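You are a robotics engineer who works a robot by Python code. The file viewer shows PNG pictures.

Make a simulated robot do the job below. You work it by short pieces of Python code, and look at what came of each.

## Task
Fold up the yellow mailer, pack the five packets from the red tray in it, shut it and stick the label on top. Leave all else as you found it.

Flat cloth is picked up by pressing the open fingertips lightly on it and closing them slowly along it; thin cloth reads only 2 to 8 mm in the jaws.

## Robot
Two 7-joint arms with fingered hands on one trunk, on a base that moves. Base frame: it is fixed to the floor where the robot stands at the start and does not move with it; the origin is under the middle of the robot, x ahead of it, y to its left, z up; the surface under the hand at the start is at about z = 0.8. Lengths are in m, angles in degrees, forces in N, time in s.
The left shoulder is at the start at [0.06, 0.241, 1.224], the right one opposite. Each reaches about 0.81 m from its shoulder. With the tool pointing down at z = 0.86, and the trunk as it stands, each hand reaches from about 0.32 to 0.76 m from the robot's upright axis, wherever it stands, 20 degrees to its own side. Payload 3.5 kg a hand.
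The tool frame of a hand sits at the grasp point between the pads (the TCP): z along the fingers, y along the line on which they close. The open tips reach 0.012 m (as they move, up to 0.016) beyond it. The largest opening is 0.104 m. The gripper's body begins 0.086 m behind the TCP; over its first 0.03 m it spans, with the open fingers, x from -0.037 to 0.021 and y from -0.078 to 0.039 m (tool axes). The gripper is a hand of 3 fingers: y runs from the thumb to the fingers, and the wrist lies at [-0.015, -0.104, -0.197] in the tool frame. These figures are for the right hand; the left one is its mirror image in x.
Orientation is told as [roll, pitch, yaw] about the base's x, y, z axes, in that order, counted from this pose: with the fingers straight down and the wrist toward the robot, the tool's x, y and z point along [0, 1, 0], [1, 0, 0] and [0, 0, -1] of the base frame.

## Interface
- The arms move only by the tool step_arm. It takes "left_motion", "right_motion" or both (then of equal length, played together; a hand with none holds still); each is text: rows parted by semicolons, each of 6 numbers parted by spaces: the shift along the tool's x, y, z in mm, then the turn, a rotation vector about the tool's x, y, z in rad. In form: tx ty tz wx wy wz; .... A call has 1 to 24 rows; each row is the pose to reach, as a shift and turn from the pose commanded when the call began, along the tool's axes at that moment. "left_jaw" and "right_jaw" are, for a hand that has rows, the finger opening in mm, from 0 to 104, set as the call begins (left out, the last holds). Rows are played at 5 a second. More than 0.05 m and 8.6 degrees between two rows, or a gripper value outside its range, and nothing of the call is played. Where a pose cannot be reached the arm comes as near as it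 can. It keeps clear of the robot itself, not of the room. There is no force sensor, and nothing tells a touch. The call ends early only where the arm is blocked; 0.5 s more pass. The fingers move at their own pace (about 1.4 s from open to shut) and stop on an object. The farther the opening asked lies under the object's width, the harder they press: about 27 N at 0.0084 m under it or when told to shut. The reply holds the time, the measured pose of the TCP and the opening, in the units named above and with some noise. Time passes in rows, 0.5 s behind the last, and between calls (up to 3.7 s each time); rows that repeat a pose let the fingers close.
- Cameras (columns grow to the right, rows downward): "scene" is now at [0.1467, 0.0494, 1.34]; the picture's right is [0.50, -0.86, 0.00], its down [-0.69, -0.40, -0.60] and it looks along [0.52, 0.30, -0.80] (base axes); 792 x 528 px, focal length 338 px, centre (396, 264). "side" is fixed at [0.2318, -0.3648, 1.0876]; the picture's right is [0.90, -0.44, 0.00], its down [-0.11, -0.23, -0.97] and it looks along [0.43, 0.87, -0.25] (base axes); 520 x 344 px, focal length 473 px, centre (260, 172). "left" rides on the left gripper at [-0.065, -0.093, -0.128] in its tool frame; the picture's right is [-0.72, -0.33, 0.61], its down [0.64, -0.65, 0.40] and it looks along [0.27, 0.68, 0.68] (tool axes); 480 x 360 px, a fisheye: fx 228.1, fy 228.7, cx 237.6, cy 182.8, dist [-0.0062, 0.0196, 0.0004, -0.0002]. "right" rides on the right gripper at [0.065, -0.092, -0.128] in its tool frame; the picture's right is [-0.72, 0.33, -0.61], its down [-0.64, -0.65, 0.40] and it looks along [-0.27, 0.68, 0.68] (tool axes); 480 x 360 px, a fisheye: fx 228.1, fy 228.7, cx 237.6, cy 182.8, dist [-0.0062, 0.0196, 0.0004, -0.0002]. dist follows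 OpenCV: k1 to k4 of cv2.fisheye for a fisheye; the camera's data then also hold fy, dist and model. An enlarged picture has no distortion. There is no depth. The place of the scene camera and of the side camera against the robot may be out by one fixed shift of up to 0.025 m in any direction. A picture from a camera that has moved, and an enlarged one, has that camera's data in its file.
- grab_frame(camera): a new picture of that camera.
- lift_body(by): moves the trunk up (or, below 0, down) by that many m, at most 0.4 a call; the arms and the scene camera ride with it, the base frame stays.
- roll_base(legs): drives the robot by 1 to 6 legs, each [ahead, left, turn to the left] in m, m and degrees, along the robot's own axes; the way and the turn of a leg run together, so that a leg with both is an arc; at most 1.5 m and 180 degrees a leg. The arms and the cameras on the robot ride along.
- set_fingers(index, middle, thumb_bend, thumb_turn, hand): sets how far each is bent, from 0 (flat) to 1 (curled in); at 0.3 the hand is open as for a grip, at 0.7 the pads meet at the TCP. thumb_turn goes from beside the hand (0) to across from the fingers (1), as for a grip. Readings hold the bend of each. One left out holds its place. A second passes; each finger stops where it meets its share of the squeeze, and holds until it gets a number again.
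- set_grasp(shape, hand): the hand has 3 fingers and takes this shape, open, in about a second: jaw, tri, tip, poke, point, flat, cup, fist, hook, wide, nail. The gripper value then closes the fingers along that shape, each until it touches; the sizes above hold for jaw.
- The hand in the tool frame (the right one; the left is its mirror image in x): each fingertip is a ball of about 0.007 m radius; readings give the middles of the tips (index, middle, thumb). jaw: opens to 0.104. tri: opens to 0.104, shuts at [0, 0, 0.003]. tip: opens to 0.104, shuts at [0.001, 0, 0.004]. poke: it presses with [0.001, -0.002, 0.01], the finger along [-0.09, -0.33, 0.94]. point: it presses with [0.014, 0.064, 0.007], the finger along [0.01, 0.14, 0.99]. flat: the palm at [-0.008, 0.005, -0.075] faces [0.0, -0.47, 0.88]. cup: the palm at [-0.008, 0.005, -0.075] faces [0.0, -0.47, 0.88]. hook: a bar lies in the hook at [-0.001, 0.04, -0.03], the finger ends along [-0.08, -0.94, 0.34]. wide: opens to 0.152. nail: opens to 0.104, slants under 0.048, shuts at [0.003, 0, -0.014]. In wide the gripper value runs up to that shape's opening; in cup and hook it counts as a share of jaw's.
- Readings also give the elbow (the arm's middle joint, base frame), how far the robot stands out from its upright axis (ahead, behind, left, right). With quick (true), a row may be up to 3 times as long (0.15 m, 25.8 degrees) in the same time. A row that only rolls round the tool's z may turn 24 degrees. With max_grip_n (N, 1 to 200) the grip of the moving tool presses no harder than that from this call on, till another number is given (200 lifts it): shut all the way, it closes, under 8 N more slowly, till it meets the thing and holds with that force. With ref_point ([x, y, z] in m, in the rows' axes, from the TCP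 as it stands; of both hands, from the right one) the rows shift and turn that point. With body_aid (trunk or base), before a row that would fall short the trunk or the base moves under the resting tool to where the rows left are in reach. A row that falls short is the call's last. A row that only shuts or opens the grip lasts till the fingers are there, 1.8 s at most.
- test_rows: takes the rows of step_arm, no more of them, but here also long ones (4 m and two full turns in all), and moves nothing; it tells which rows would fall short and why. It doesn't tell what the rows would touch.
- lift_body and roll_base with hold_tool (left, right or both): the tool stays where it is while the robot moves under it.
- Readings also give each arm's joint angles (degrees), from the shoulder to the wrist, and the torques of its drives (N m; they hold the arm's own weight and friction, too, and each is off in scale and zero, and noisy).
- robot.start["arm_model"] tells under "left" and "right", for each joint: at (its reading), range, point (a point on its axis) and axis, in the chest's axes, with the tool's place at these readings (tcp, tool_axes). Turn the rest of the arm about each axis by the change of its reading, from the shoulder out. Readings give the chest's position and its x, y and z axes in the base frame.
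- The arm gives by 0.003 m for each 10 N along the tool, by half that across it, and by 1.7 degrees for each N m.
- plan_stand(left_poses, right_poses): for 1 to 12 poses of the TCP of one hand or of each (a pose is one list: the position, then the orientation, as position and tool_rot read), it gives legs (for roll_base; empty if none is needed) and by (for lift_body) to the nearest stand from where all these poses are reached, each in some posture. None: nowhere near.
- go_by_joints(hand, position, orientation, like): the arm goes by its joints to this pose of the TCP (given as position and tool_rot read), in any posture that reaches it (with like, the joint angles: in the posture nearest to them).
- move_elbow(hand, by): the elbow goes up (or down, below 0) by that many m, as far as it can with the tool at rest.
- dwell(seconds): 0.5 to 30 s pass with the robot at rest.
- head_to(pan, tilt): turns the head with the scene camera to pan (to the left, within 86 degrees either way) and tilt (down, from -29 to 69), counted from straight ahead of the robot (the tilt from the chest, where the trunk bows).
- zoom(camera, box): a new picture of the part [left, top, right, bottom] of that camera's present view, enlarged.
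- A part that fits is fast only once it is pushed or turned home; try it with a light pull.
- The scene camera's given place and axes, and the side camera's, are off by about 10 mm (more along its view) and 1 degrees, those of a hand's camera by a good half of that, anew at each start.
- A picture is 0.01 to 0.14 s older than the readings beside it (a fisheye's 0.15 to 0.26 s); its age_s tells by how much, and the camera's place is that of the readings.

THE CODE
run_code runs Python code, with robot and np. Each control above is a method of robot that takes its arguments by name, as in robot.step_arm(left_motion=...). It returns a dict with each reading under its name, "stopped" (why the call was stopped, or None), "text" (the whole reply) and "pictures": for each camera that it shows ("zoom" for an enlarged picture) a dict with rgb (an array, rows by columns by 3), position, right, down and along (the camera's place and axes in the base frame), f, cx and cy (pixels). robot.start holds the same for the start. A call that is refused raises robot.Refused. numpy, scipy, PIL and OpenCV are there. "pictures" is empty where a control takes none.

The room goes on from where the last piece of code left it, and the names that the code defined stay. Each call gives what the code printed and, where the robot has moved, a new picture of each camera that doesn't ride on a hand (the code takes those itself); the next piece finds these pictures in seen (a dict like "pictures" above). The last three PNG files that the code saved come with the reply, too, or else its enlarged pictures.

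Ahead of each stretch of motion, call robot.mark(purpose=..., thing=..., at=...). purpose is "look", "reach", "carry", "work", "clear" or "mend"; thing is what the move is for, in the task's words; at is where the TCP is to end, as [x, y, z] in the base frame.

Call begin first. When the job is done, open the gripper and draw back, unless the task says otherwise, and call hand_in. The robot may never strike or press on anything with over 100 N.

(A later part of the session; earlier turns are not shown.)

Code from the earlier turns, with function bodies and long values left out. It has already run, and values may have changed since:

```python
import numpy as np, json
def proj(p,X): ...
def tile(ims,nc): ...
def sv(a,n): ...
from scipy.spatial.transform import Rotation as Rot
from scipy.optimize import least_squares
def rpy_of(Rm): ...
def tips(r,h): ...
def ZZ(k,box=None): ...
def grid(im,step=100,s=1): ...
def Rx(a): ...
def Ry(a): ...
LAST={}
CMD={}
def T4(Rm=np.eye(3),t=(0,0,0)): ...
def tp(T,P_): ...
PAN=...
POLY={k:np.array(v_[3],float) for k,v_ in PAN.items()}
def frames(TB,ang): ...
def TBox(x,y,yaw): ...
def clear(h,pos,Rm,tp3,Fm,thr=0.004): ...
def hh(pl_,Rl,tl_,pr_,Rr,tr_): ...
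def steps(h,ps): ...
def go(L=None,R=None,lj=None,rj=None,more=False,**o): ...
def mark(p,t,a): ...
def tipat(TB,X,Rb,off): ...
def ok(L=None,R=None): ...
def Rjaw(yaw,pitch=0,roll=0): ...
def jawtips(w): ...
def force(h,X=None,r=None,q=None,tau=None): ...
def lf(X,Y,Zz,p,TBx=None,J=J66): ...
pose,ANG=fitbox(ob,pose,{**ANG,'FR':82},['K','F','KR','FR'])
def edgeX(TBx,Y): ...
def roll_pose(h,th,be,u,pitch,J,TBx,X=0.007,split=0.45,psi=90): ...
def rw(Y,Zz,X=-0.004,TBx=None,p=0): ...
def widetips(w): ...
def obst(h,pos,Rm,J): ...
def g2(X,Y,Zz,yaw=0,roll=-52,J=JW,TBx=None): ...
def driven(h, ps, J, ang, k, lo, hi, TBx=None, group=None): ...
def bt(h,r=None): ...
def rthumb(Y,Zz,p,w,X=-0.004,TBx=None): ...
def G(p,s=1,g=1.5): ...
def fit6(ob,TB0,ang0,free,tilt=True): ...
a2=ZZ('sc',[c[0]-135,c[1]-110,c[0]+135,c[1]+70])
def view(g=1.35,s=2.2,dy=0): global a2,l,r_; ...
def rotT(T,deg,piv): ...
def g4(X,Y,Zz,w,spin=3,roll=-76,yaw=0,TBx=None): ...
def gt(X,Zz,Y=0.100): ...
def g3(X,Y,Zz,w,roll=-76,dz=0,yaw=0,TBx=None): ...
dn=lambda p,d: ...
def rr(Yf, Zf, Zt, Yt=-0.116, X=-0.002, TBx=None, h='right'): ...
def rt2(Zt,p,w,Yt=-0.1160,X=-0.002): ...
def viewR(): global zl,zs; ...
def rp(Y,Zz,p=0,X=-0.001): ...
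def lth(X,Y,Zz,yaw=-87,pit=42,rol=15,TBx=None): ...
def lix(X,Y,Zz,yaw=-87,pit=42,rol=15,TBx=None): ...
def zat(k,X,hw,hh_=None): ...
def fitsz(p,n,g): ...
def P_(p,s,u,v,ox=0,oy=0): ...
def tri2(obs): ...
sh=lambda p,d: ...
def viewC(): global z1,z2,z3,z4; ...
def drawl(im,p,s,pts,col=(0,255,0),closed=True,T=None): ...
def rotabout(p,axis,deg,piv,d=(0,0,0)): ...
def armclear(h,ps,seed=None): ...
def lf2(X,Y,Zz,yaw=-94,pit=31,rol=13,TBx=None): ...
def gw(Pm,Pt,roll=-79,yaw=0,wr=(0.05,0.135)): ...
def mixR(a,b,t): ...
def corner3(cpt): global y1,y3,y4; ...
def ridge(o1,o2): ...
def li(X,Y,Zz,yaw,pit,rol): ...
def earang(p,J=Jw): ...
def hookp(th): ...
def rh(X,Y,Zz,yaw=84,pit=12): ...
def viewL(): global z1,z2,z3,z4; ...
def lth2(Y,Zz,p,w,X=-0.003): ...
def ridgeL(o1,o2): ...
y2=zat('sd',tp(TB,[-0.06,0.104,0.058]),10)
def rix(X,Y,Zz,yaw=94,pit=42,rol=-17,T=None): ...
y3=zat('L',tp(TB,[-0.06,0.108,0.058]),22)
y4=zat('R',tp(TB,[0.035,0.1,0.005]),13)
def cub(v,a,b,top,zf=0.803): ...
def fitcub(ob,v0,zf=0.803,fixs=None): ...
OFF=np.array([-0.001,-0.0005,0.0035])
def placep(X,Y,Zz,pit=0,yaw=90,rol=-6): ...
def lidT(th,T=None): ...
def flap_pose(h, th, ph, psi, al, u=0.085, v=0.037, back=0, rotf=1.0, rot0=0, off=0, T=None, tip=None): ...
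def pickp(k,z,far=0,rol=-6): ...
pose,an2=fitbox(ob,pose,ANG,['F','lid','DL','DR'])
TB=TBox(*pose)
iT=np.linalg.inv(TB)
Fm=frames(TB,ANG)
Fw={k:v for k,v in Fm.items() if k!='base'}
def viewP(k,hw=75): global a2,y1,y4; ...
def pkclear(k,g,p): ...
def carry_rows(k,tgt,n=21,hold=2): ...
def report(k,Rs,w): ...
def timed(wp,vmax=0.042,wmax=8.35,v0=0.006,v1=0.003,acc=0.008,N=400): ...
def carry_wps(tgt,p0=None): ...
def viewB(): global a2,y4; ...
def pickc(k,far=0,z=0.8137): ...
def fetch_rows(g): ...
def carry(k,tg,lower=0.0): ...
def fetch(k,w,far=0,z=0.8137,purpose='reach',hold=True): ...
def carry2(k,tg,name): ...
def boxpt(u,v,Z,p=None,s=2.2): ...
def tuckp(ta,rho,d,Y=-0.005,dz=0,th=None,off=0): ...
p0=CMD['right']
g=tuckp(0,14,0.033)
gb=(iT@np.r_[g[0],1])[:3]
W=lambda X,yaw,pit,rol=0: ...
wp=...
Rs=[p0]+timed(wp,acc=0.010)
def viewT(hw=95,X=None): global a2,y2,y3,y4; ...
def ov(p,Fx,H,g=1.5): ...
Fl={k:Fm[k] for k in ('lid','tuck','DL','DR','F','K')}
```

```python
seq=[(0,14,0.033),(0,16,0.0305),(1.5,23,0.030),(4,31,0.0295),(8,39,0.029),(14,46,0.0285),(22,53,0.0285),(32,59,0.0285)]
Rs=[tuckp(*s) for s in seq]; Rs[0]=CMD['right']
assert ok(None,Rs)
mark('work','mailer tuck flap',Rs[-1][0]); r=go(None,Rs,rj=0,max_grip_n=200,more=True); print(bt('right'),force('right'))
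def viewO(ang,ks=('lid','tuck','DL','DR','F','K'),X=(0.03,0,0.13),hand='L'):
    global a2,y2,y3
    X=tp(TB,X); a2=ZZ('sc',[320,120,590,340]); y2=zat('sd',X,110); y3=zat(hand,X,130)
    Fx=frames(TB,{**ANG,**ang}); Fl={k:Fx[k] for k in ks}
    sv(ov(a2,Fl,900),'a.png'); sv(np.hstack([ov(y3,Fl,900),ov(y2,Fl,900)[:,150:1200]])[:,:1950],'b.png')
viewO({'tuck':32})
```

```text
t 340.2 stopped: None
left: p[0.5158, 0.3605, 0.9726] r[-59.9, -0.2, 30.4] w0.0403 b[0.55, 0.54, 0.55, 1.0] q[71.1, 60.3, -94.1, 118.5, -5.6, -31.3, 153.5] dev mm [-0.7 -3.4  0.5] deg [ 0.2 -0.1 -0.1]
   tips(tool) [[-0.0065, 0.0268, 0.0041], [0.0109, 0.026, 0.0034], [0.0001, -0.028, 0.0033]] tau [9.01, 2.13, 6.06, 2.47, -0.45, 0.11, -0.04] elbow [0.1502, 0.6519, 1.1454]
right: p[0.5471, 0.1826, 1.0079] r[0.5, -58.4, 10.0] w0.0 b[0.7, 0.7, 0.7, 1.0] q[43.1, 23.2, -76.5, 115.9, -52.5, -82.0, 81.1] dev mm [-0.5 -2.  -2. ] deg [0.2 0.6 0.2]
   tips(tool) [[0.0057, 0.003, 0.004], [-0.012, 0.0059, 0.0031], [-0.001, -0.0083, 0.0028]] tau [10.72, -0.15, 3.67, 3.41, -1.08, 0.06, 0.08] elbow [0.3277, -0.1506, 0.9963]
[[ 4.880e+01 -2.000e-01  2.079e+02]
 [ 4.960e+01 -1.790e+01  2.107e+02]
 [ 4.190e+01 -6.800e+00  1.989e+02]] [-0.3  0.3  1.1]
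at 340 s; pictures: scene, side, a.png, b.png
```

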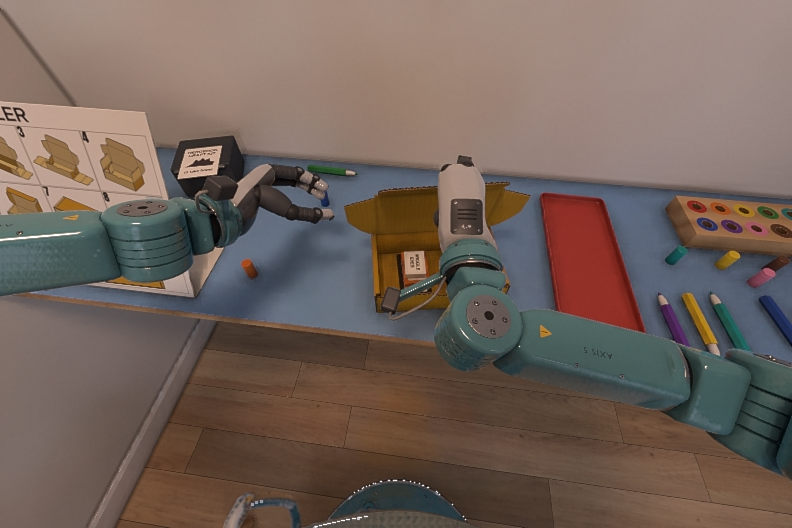

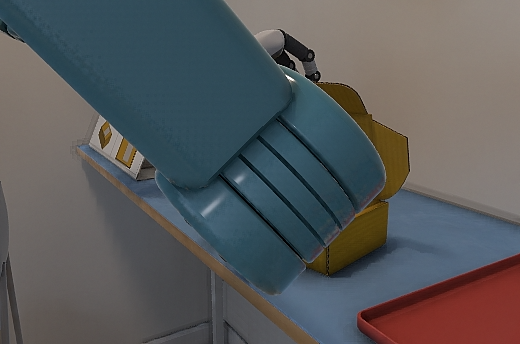

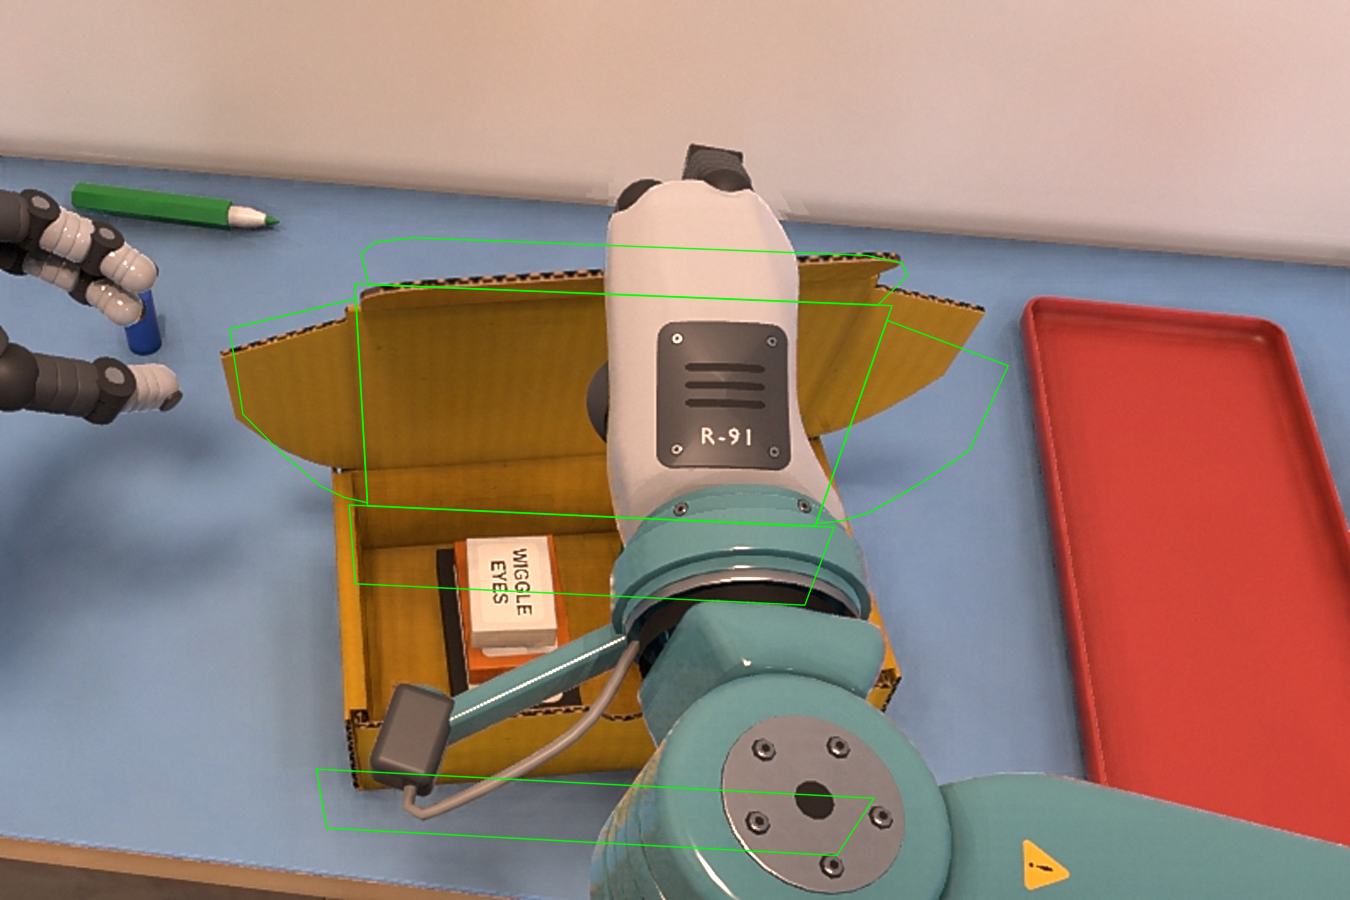

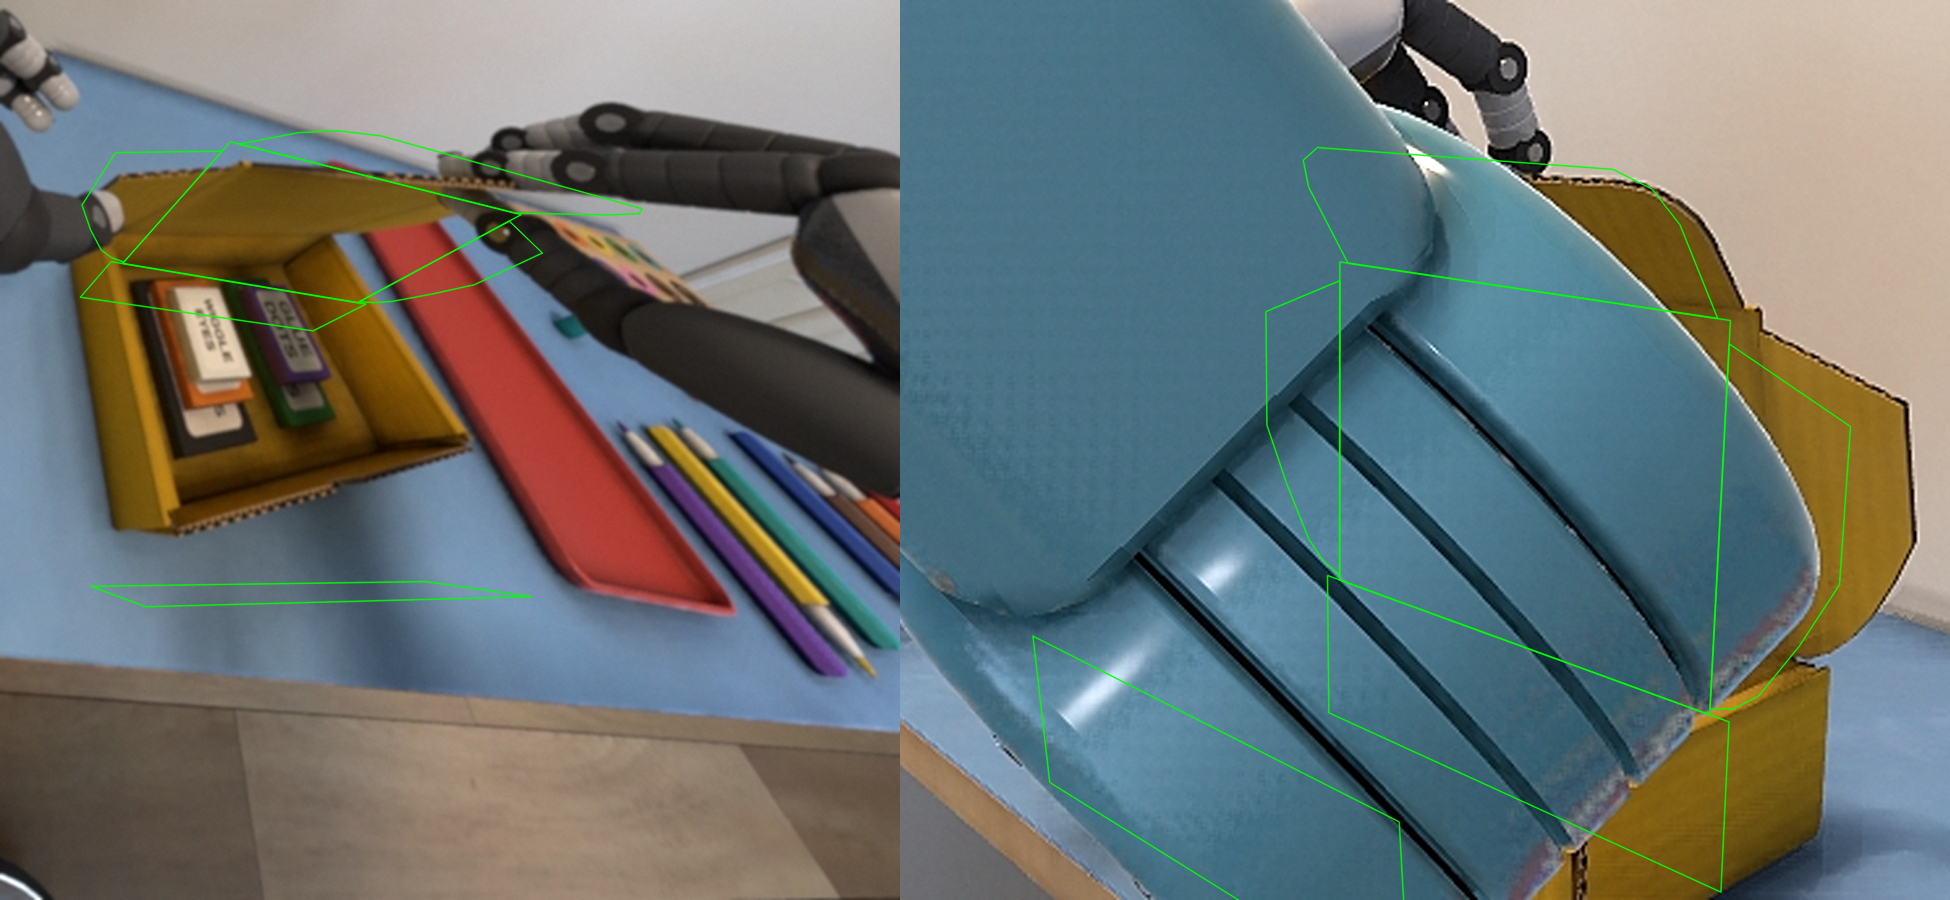

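```python
print(PAN)
sa=900/a2['rgb'].shape[0]; s2=900/y2['rgb'].shape[0]; s3=900/y3['rgb'].shape[0]
sv(grid(G(a2,2.0,1.5)),'a.png'); sv(np.hstack([grid(fitsz(y3,900,1.6)),grid(fitsz(y2,900,1.7))[:,500:1300]]),'b.png'); print(a2['rgb'].shape,y2['rgb'].shape,y3['rgb'].shape)
```

```text
{'F': ('base', (-0.0635, 0), 180, [(0, -0.1045), (0.057, -0.1045), (0.057, 0.1045), (0, 0.1045)]), 'K': ('base', (0.0635, 0), 0, [(0, -0.1045), (0.0575, -0.1045), (0.0575, 0.1045), (0, 0.1045)]), 'FR': ('F', (0, 0.1045), 90, [(0, -0.055), (0.035, -0.053), (0.0595, -0.04), (0.0595, -0.006), (0.055, -0.002), (0, -0.002)]), 'FL': ('F', (0, -0.1045), -90, [(0, 0.002), (0.055, 0.002), (0.0595, 0.006), (0.0595, 0.04), (0.035, 0.053), (0, 0.055)]), 'KR': ('K', (0, -0.1045), -90, [(0, 0.002), (0.055, 0.002), (0.0595, 0.006), (0.0595, 0.04), (0.035, 0.053), (0, 0.055)]), 'KL': ('K', (0, 0.1045), 90, [(0, -0.055), (0.035, -0.053), (0.0595, -0.04), (0.0595, -0.006), (0.055, -0.002), (0, -0.002)]), 'lid': ('K', (0.0575, 0), 0, [(0, -0.0965), (0.124, -0.0965), (0.124, 0.0965), (0, 0.0965)]), 'DR': ('lid', (0, -0.0965), -90, [(0, 0.002), (0.01, 0.005), (0.02, 0.012), (0.035, 0.032), (0.0485, 0.054), (0.0485, 0.1), (0, 0.117)]), 'DL': ('lid', (0, 0.0965), 90, [(0, -0.117), (0.0485, -0.1), (0.0485, -0.054), (0.035, -0.032), (0.02, -0.012), (0.01, -0.005), (0, -0.002)]), 'tuck': ('lid', (0.124, 0), 0, [(0, -0.0915), (0.034, -0.0915), (0.046, -0.086), (0.052, -0.073), (0.052, 0.073), (0.046, 0.086), (0.034, 0.0915), (0, 0.0915)]), 'RO': ('base', (0, -0.108), -90, [(0, -0.065), (0.057, -0.065), (0.057, 0.065), (0, 0.065)]), 'RS': ('RO', (0.057, 0), 0, [(0, -0.061), (0.0075, -0.061), (0.0075, 0.061), (0, 0.061)]), 'RI': ('RS', (0.0075, 0), 0, [(0, -0.061), (0.0545, -0.058), (0.0545, 0.058), (0, 0.061)]), 'LO':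 ('base', (0, 0.108), 90, [(0, -0.065), (0.057, -0.065), (0.057, 0.065), (0, 0.065)]), 'LS': ('LO', (0.057, 0), 0, [(0, -0.061), (0.0075, -0.061), (0.0075, 0.061), (0, 0.061)]), 'LI': ('LS', (0.0075, 0), 0, [(0, -0.061), (0.0545, -0.058), (0.0545, 0.058), (0, 0.061)])}
(528, 792, 3) (344, 520, 3) (480, 480, 3)
at 340 s; pictures: a.png, b.png
```

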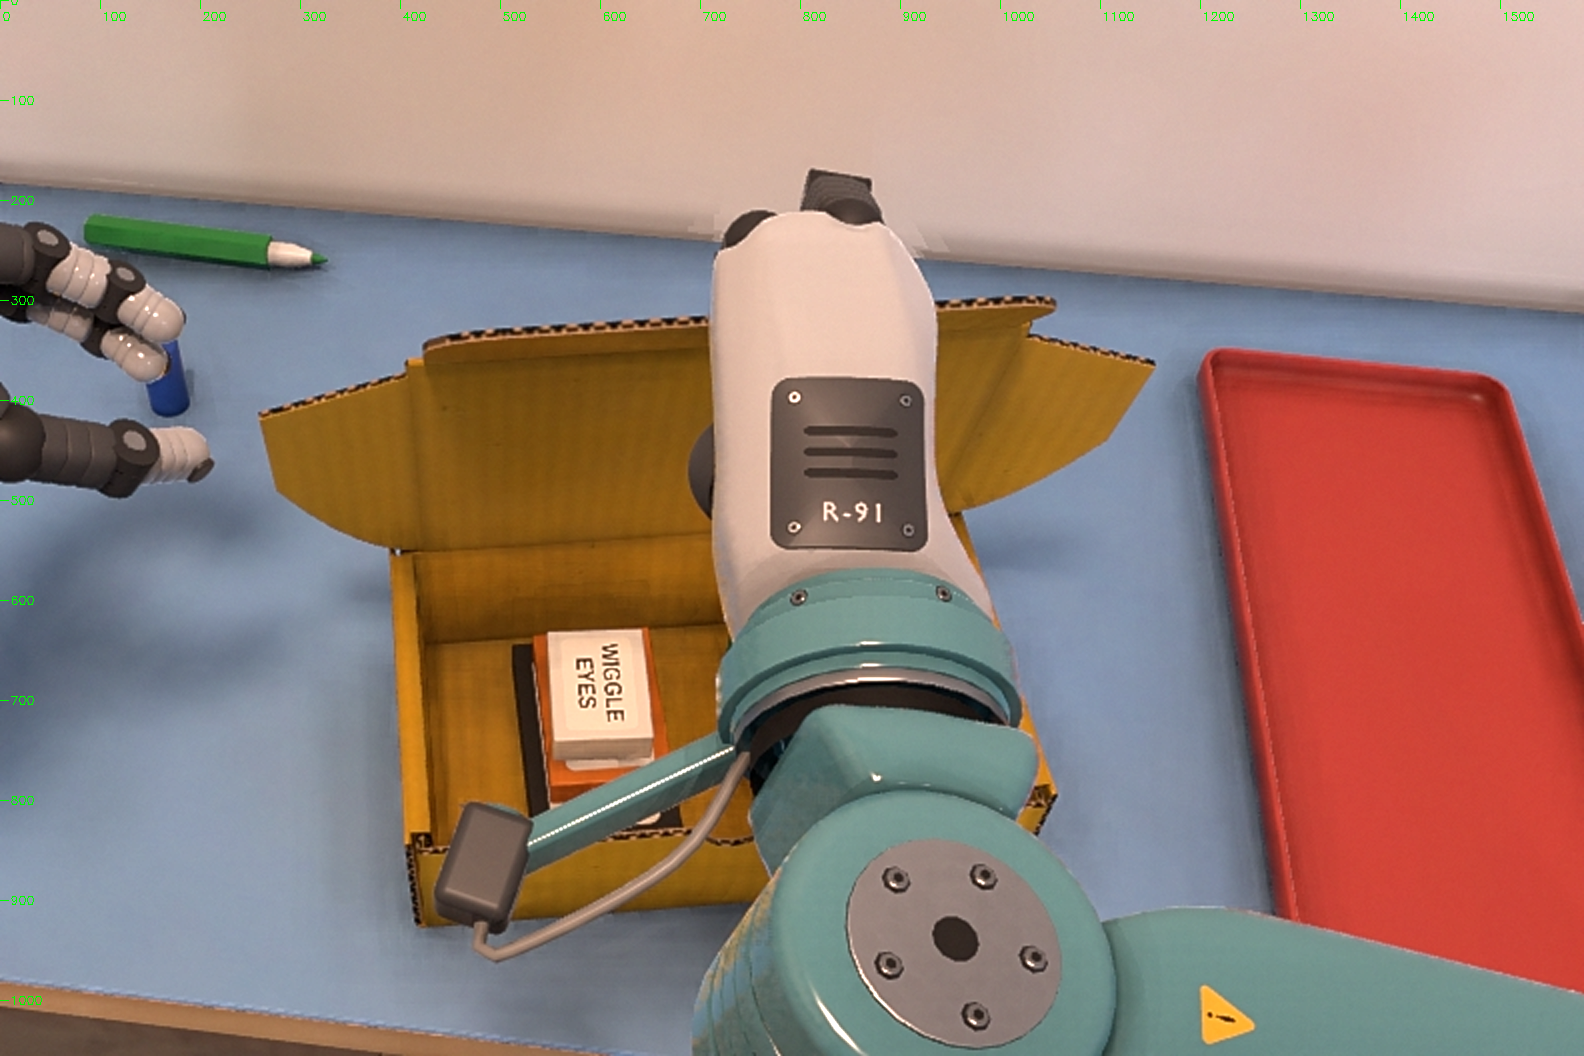

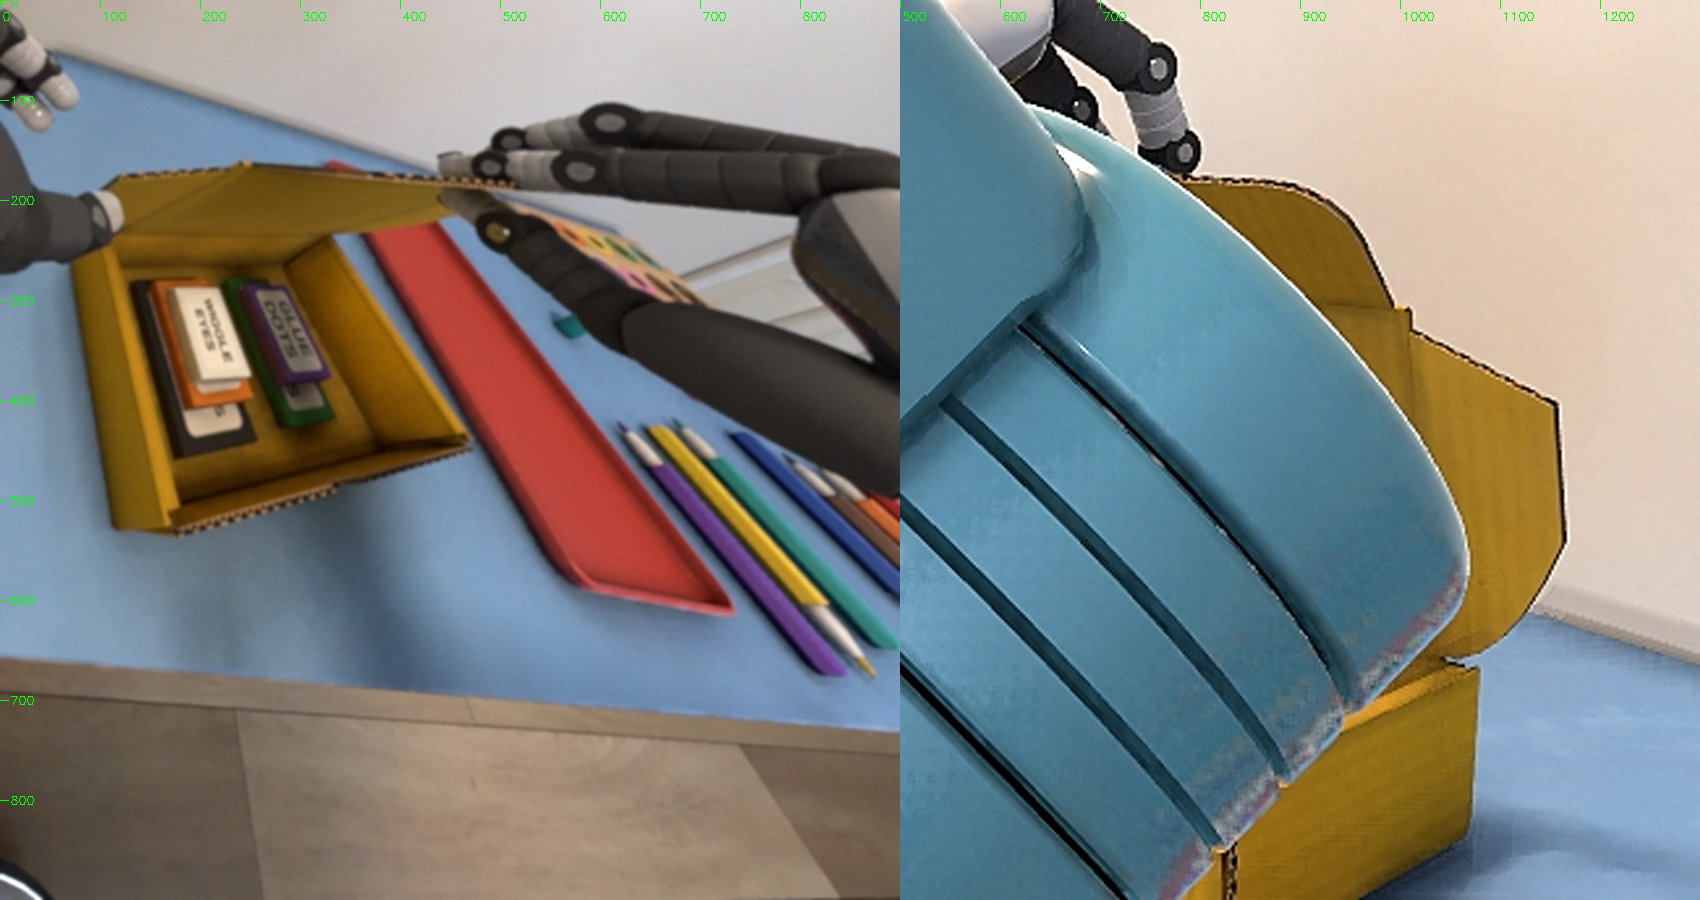

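```python
def fit6(ob,pose0,ang0,free):
    def mk(v): return TBox(*v[:3])@T4(Ry(v[4])@Rx(v[5]),(0,0,v[3]))
    def f(v):
        an=dict(ang0); an.update(zip(free,v[6:])); Fx=frames(mk(v),an); o=[]
        for p,s,u,v_,k,l in ob:
            X=tp(Fx[k],np.r_[l,0.0015][:3]); o+=list((proj(p,X)-((np.array([u,v_])+.5)/s-.5))/p['f']*np.linalg.norm(X-p['position'])*1000)
        return np.array(o)
    s=least_squares(f,np.r_[pose0,0,0,0,[ang0.get(k,0) for k in free]],x_scale=np.r_[.001,.001,1,.001,1,1,np.ones(len(free))])
    an=dict(ang0); an.update(zip(free,np.round(s.x[6:],1))); print('pose',np.round(s.x[:6],4),{k:float(an[k]) for k in free},'res',np.round(np.hypot(s.fun[::2],s.fun[1::2]),1))
    return s.x[:6],an,mk(s.x)
ob=[(a2,2,261,419,'DL',(0.0485,-0.1)),(a2,2,276,491,'DL',(0.0485,-0.054)),(a2,2,1155,366,'DR',(0.0485,0.1)),(a2,2,1108,441,'DR',(0.0485,0.054)),
(a2,2,408,363,'lid',(0.124,0.098)),(a2,2,420,926,'F',(0,-0.106,-0.0015)),(a2,2,405,845,'LO',(0.0585,0.065,-0.0015)),(a2,2,1056,795,'RO',(0.0585,-0.065,-0.0015)),(a2,2,390,553,'LO',(0.0585,-0.065,-0.0015)),
(y2,s2,1010,310,'lid',(0.124,-0.098)),(y2,s2,1157,403,'DR',(0.0485,0.1,0)),(y2,s2,1165,541,'DR',(0.0485,0.054,0)),(y2,s2,1080,670,'RO',(0.0585,0.065,-0.0015)),(y2,s2,1069,834,'RO',(-0.001,0.065,-0.0015)),(y2,s2,823,853,'RO',(0.0585,-0.065,-0.0015)),
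(y2,s2,885,182,'tuck',(0.052,-0.073,0)),(a2,2,460,337,'tuck',(0.052,0.073,0)),(a2,2,1020,299,'tuck',(0.052,-0.073,0)),
(y3,s3,114,526,'LO',(-0.001,0.065,-0.0015)),(y3,s3,470,443,'RO',(0.0585,-0.065,-0.0015))]
v6,an,T6=fit6(ob,pose,{**ANG,'tuck':20},['lid','tuck','DL','DR'])
Fx=frames(T6,an); iTk=np.linalg.inv(Fx['tuck']); print(np.round([ (iTk@np.r_[t,1])[:3]*1000 for t in tips(LAST,'right')],1))
```

```text
pose [ 5.39300e-01  1.82400e-01  1.92521e+01  8.00000e-04 -3.39410e+00
 -6.86600e-01] {'lid': 9.8, 'tuck': 28.9, 'DL': -1.0, 'DR': 4.8} res [ 0.5  0.4  0.9  0.9  1.3  4.   4.3  1.6  1.5  0.9  0.6  1.9  1.1  3.1
 16.2  0.8  9.7  1.   7.9  5.2]
[[ 28.7   0.   -4.5]
 [ 32.  -17.6  -4.9]
 [ 27.4  -5.4   7.5]]
at 340 s; pictures: none, as the robot has not moved
```

```python
def tipF(a): return T4(t=(-0.065,0,0))@T4(Ry(-a))@T4(t=(0.065,0,0))
def fit4(ob,pose0,ang0,free):
    def mk(v): return TBox(*v[:3])@tipF(v[3])
    def f(v):
        an=dict(ang0); an.update(zip(free,v[4:])); Fx=frames(mk(v),an); o=[]
        for p,s,u,v_,k,l in ob:
            X=tp(Fx[k],np.r_[l,0.0015][:3]); o+=list((proj(p,X)-((np.array([u,v_])+.5)/s-.5))/p['f']*np.linalg.norm(X-p['position'])*1000)
        return np.array(o)
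    s=least_squares(f,np.r_[pose0,0,[ang0.get(k,0) for k in free]],x_scale=np.r_[.001,.001,1,1,np.ones(len(free))],loss='soft_l1')
    an=dict(ang0); an.update(zip(free,np.round(s.x[4:],1))); print('pose',np.round(s.x[:4],4).tolist(),{k:float(an[k]) for k in free},'res',np.round(np.hypot(s.fun[::2],s.fun[1::2]),1))
    return s.x[:4],an,mk(s.x)
v4,an,T6=fit4([o for i,o in enumerate(ob) if i not in (14,16,18)],(0.539,0.182,19),{**ANG,'tuck':20},['lid','tuck','DL','DR'])
Fx=frames(T6,an); iTk=np.linalg.inv(Fx['tuck']); print(np.round([ (iTk@np.r_[t,1])[:3]*1000 for t in tips(LAST,'right')],1))
Fl={k:Fx[k] for k in ('lid','tuck','DL','DR','F','K','RO','LO')}
sv(ov(a2,Fl,900),'a.png'); sv(np.hstack([ov(y3,Fl,900),ov(y2,Fl,900)[:,300:1300]]),'b.png')
```

```text
pose [0.5385, 0.1839, 19.0375, 2.5496] {'lid': 11.5, 'tuck': 27.4, 'DL': 1.6, 'DR': 3.4} res [0.3 0.1 0.7 1.3 0.5 1.3 0.9 0.2 4.  0.8 1.2 2.2 0.8 1.5 0.6 0.7 3.9]
[[ 27.4   0.8  -4.5]
 [ 30.8 -16.8  -5. ]
 [ 26.   -4.7   7.3]]
at 340 s; pictures: a.png, b.png
```

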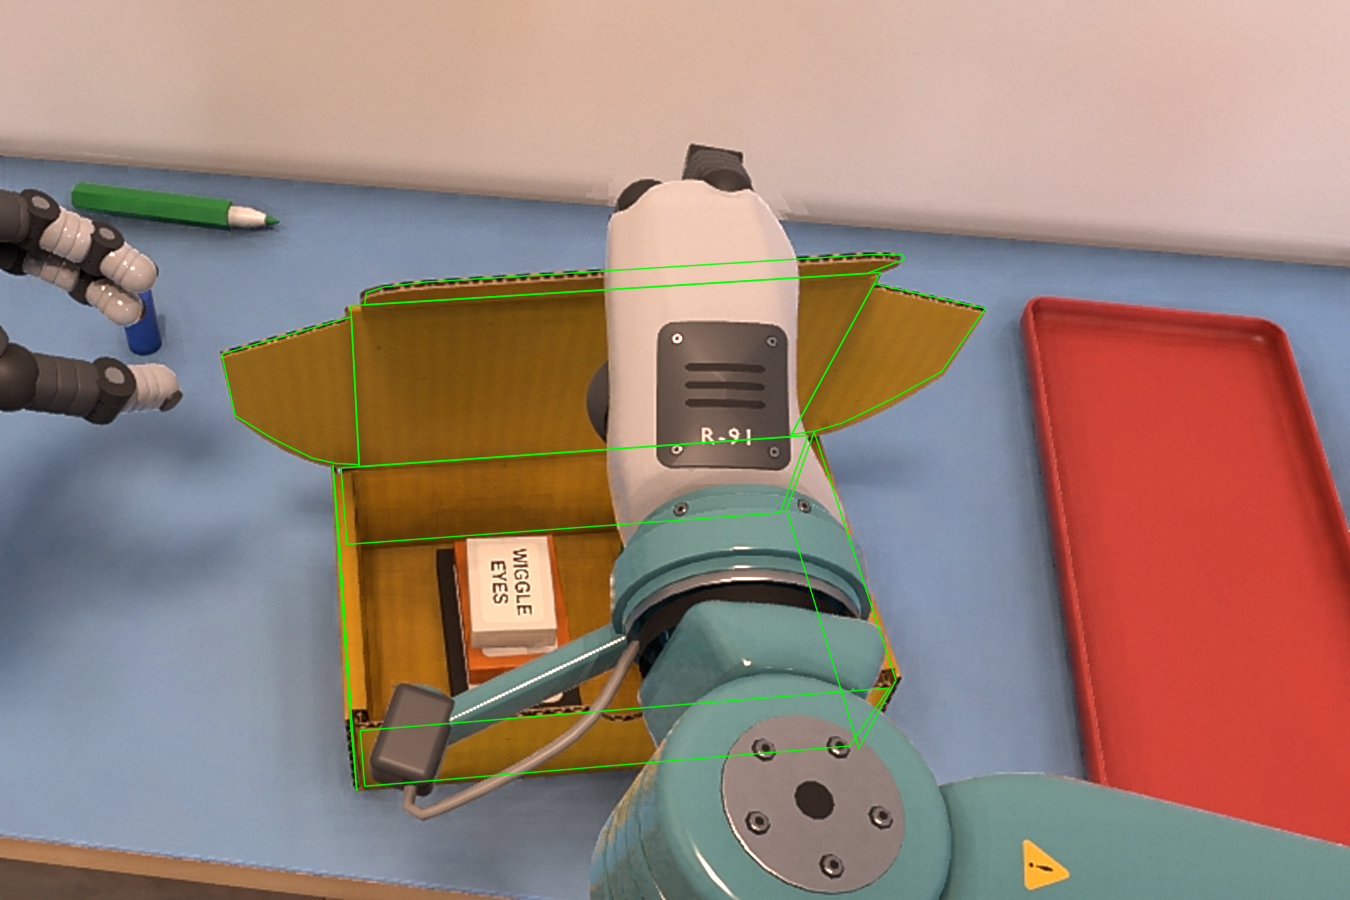

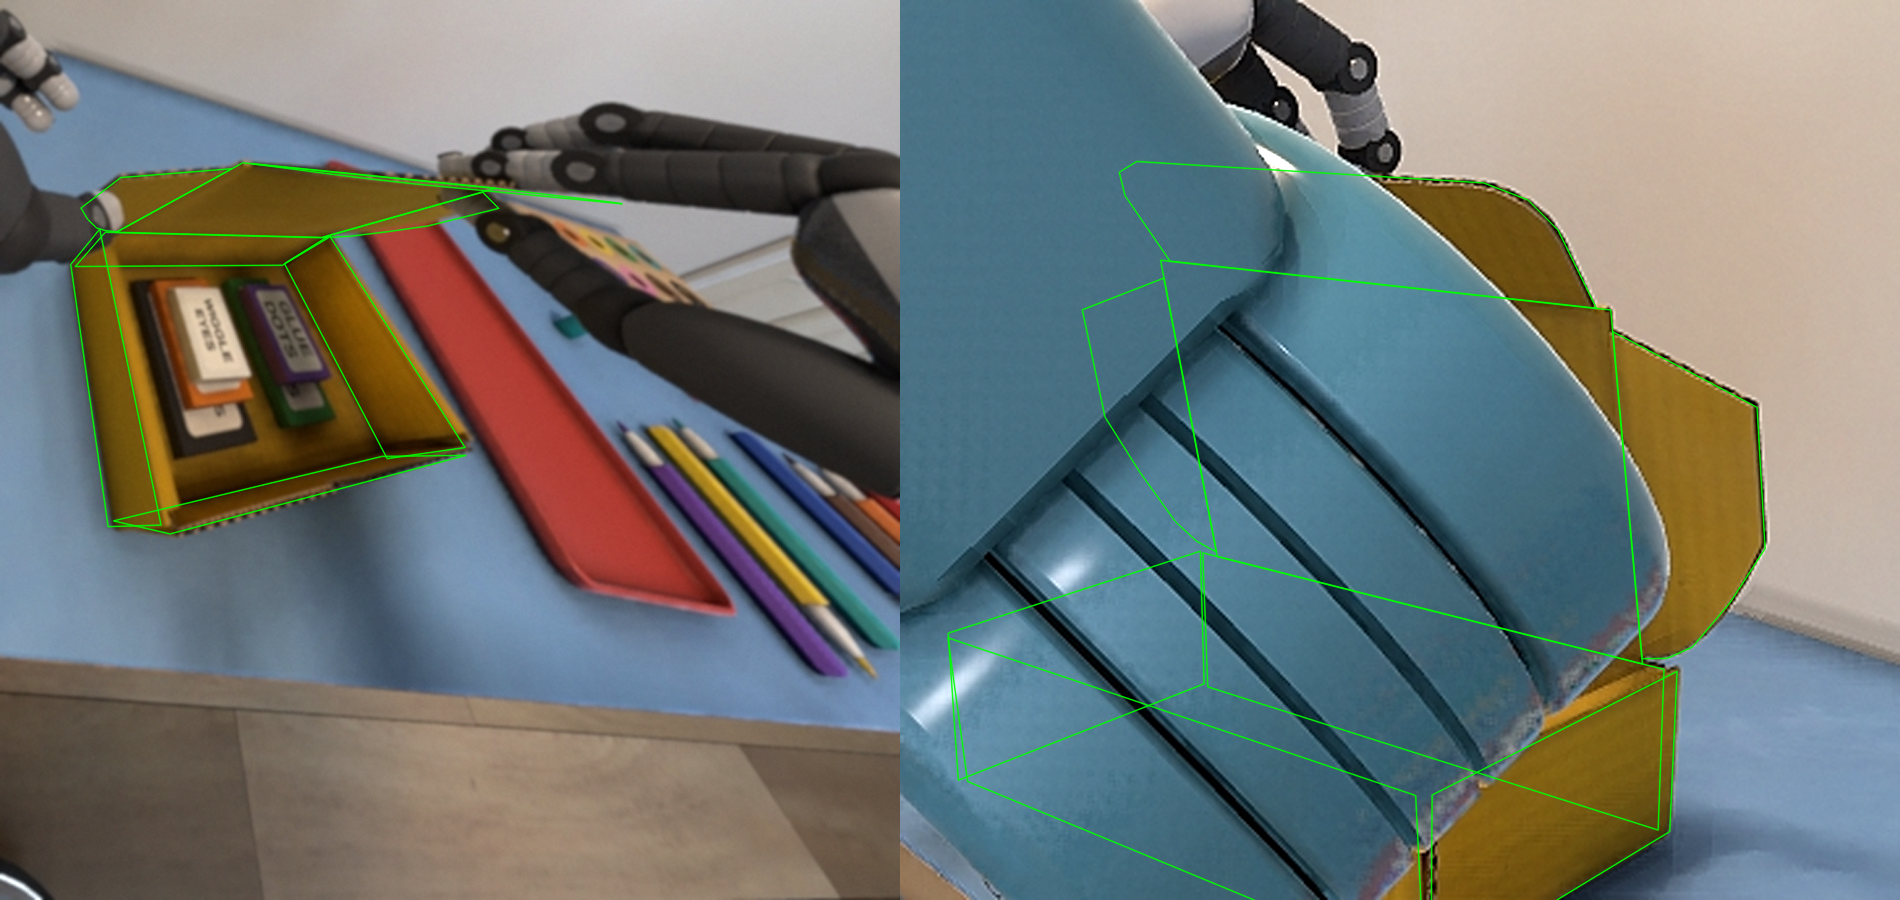

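```python
pose=tuple(v4[:3]); TB=TBox(*pose); iT=np.linalg.inv(TB); ANG.update(F=87.5,DL=1.0,DR=3.3)
loc=np.array([0.0275,-0.006,0.001]); P0=tp(Fx['tuck'],loc); c0=CMD['right']; ax=TB[:3,1]
def tk(a,th,ta,rho,dd=0):
    P=tp(frames(TB@tipF(a),{**ANG,'lid':th,'tuck':ta})['tuck'],loc+[dd,0,0]); Rr=Rot.from_rotvec(-ax*np.radians(rho-59)).as_matrix()
    return (c0[0]+P-P0+c0[1]@OFF-Rr@c0[1]@OFF,Rr@c0[1])
seq=[(1.2,11.8,28.5,59),(0,11.5,34,59),(0,10.5,43,61),(0,9.5,54,64),(0,8.5,66,69),(0,7.5,78,74),(0,6.5,89,79),(0,6,97,82),(0,6,101,83)]
Rs=[tk(*s) for s in seq]
for s,p in zip(seq,Rs):
    Fy=frames(TB,{**ANG,'lid':s[1],'tuck':s[2]}); print(s,np.round(p[0],4),np.round(rpy_of(p[1])),[c_ for c_ in clear('right',*p,jawtips(0.003),Fy,0.008) if not c_.startswith('tuck')])
assert ok(None,Rs)
mark('work','mailer tuck flap',Rs[-1][0]); r=go(None,Rs,more=True); print(bt('right'),force('right'))
viewO({'tuck':101,'lid':6})
```

```text
(1.2, 11.8, 28.5, 59) [0.551  0.1858 1.0074] [  0. -59.  10.] []
(0, 11.5, 34, 59) [0.554  0.1868 1.0041] [  0. -59.  10.] []
(0, 10.5, 43, 61) [0.5537 0.1867 1.0014] [  1. -61.  10.] []
(0, 9.5, 54, 64) [0.5534 0.1866 0.9975] [  2. -64.   9.] []
(0, 8.5, 66, 69) [0.5537 0.1867 0.9926] [  4. -69.   6.] []
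(0, 7.5, 78, 74) [0.555  0.1871 0.9874] [  8. -74.   3.] []
(0, 6.5, 89, 79) [0.5571 0.1879 0.9827] [ 15. -78.  -4.] []
(0, 6, 97, 82) [0.5588 0.1885 0.9791] [ 23. -81. -11.] []
(0, 6, 101, 83) [0.5594 0.1886 0.9772] [ 26. -82. -15.] []
t 342.4 stopped: None
left: p[0.5152, 0.3603, 0.973] r[-59.9, -0.3, 30.4] w0.0403 b[0.55, 0.54, 0.55, 1.0] q[71.2, 60.3, -94.1, 118.6, -5.5, -31.4, 153.4] dev mm [-1.3 -3.6  0.9] deg [ 0.2 -0.2 -0.1]
   tips(tool) [[-0.0065, 0.0268, 0.0041], [0.0109, 0.026, 0.0034], [0.0001, -0.028, 0.0033]] tau [8.66, 2.45, 5.83, 2.09, -0.45, 0.16, -0.04] elbow [0.1487, 0.653, 1.1471]
right: p[0.5571, 0.1845, 0.9832] r[32.7, -82.5, -21.4] w0.0 b[0.69, 0.71, 0.7, 1.0] q[41.0, 18.2, -84.2, 88.6, -85.8, -84.8, 112.5] dev mm [-2.3 -4.1  6. ] deg [ 0.7 -0.8  0. ]
   tips(tool) [[0.0057, 0.004, 0.0052], [-0.0074, 0.0058, 0.0032], [0.0011, -0.0073, 0.0034]] tau [6.34, 0.62, 0.8, 0.56, 1.8, 1.26, 0.07] elbow [0.3154, -0.1258, 0.98]
[[ 24.1  -0.9 186.5]
 [ 20.5 -13.7 187.6]
 [ 20.5  -4.2 175.2]] [-4.2 -3.8 13.3]
at 342 s; pictures: scene, side, a.png, b.png
```

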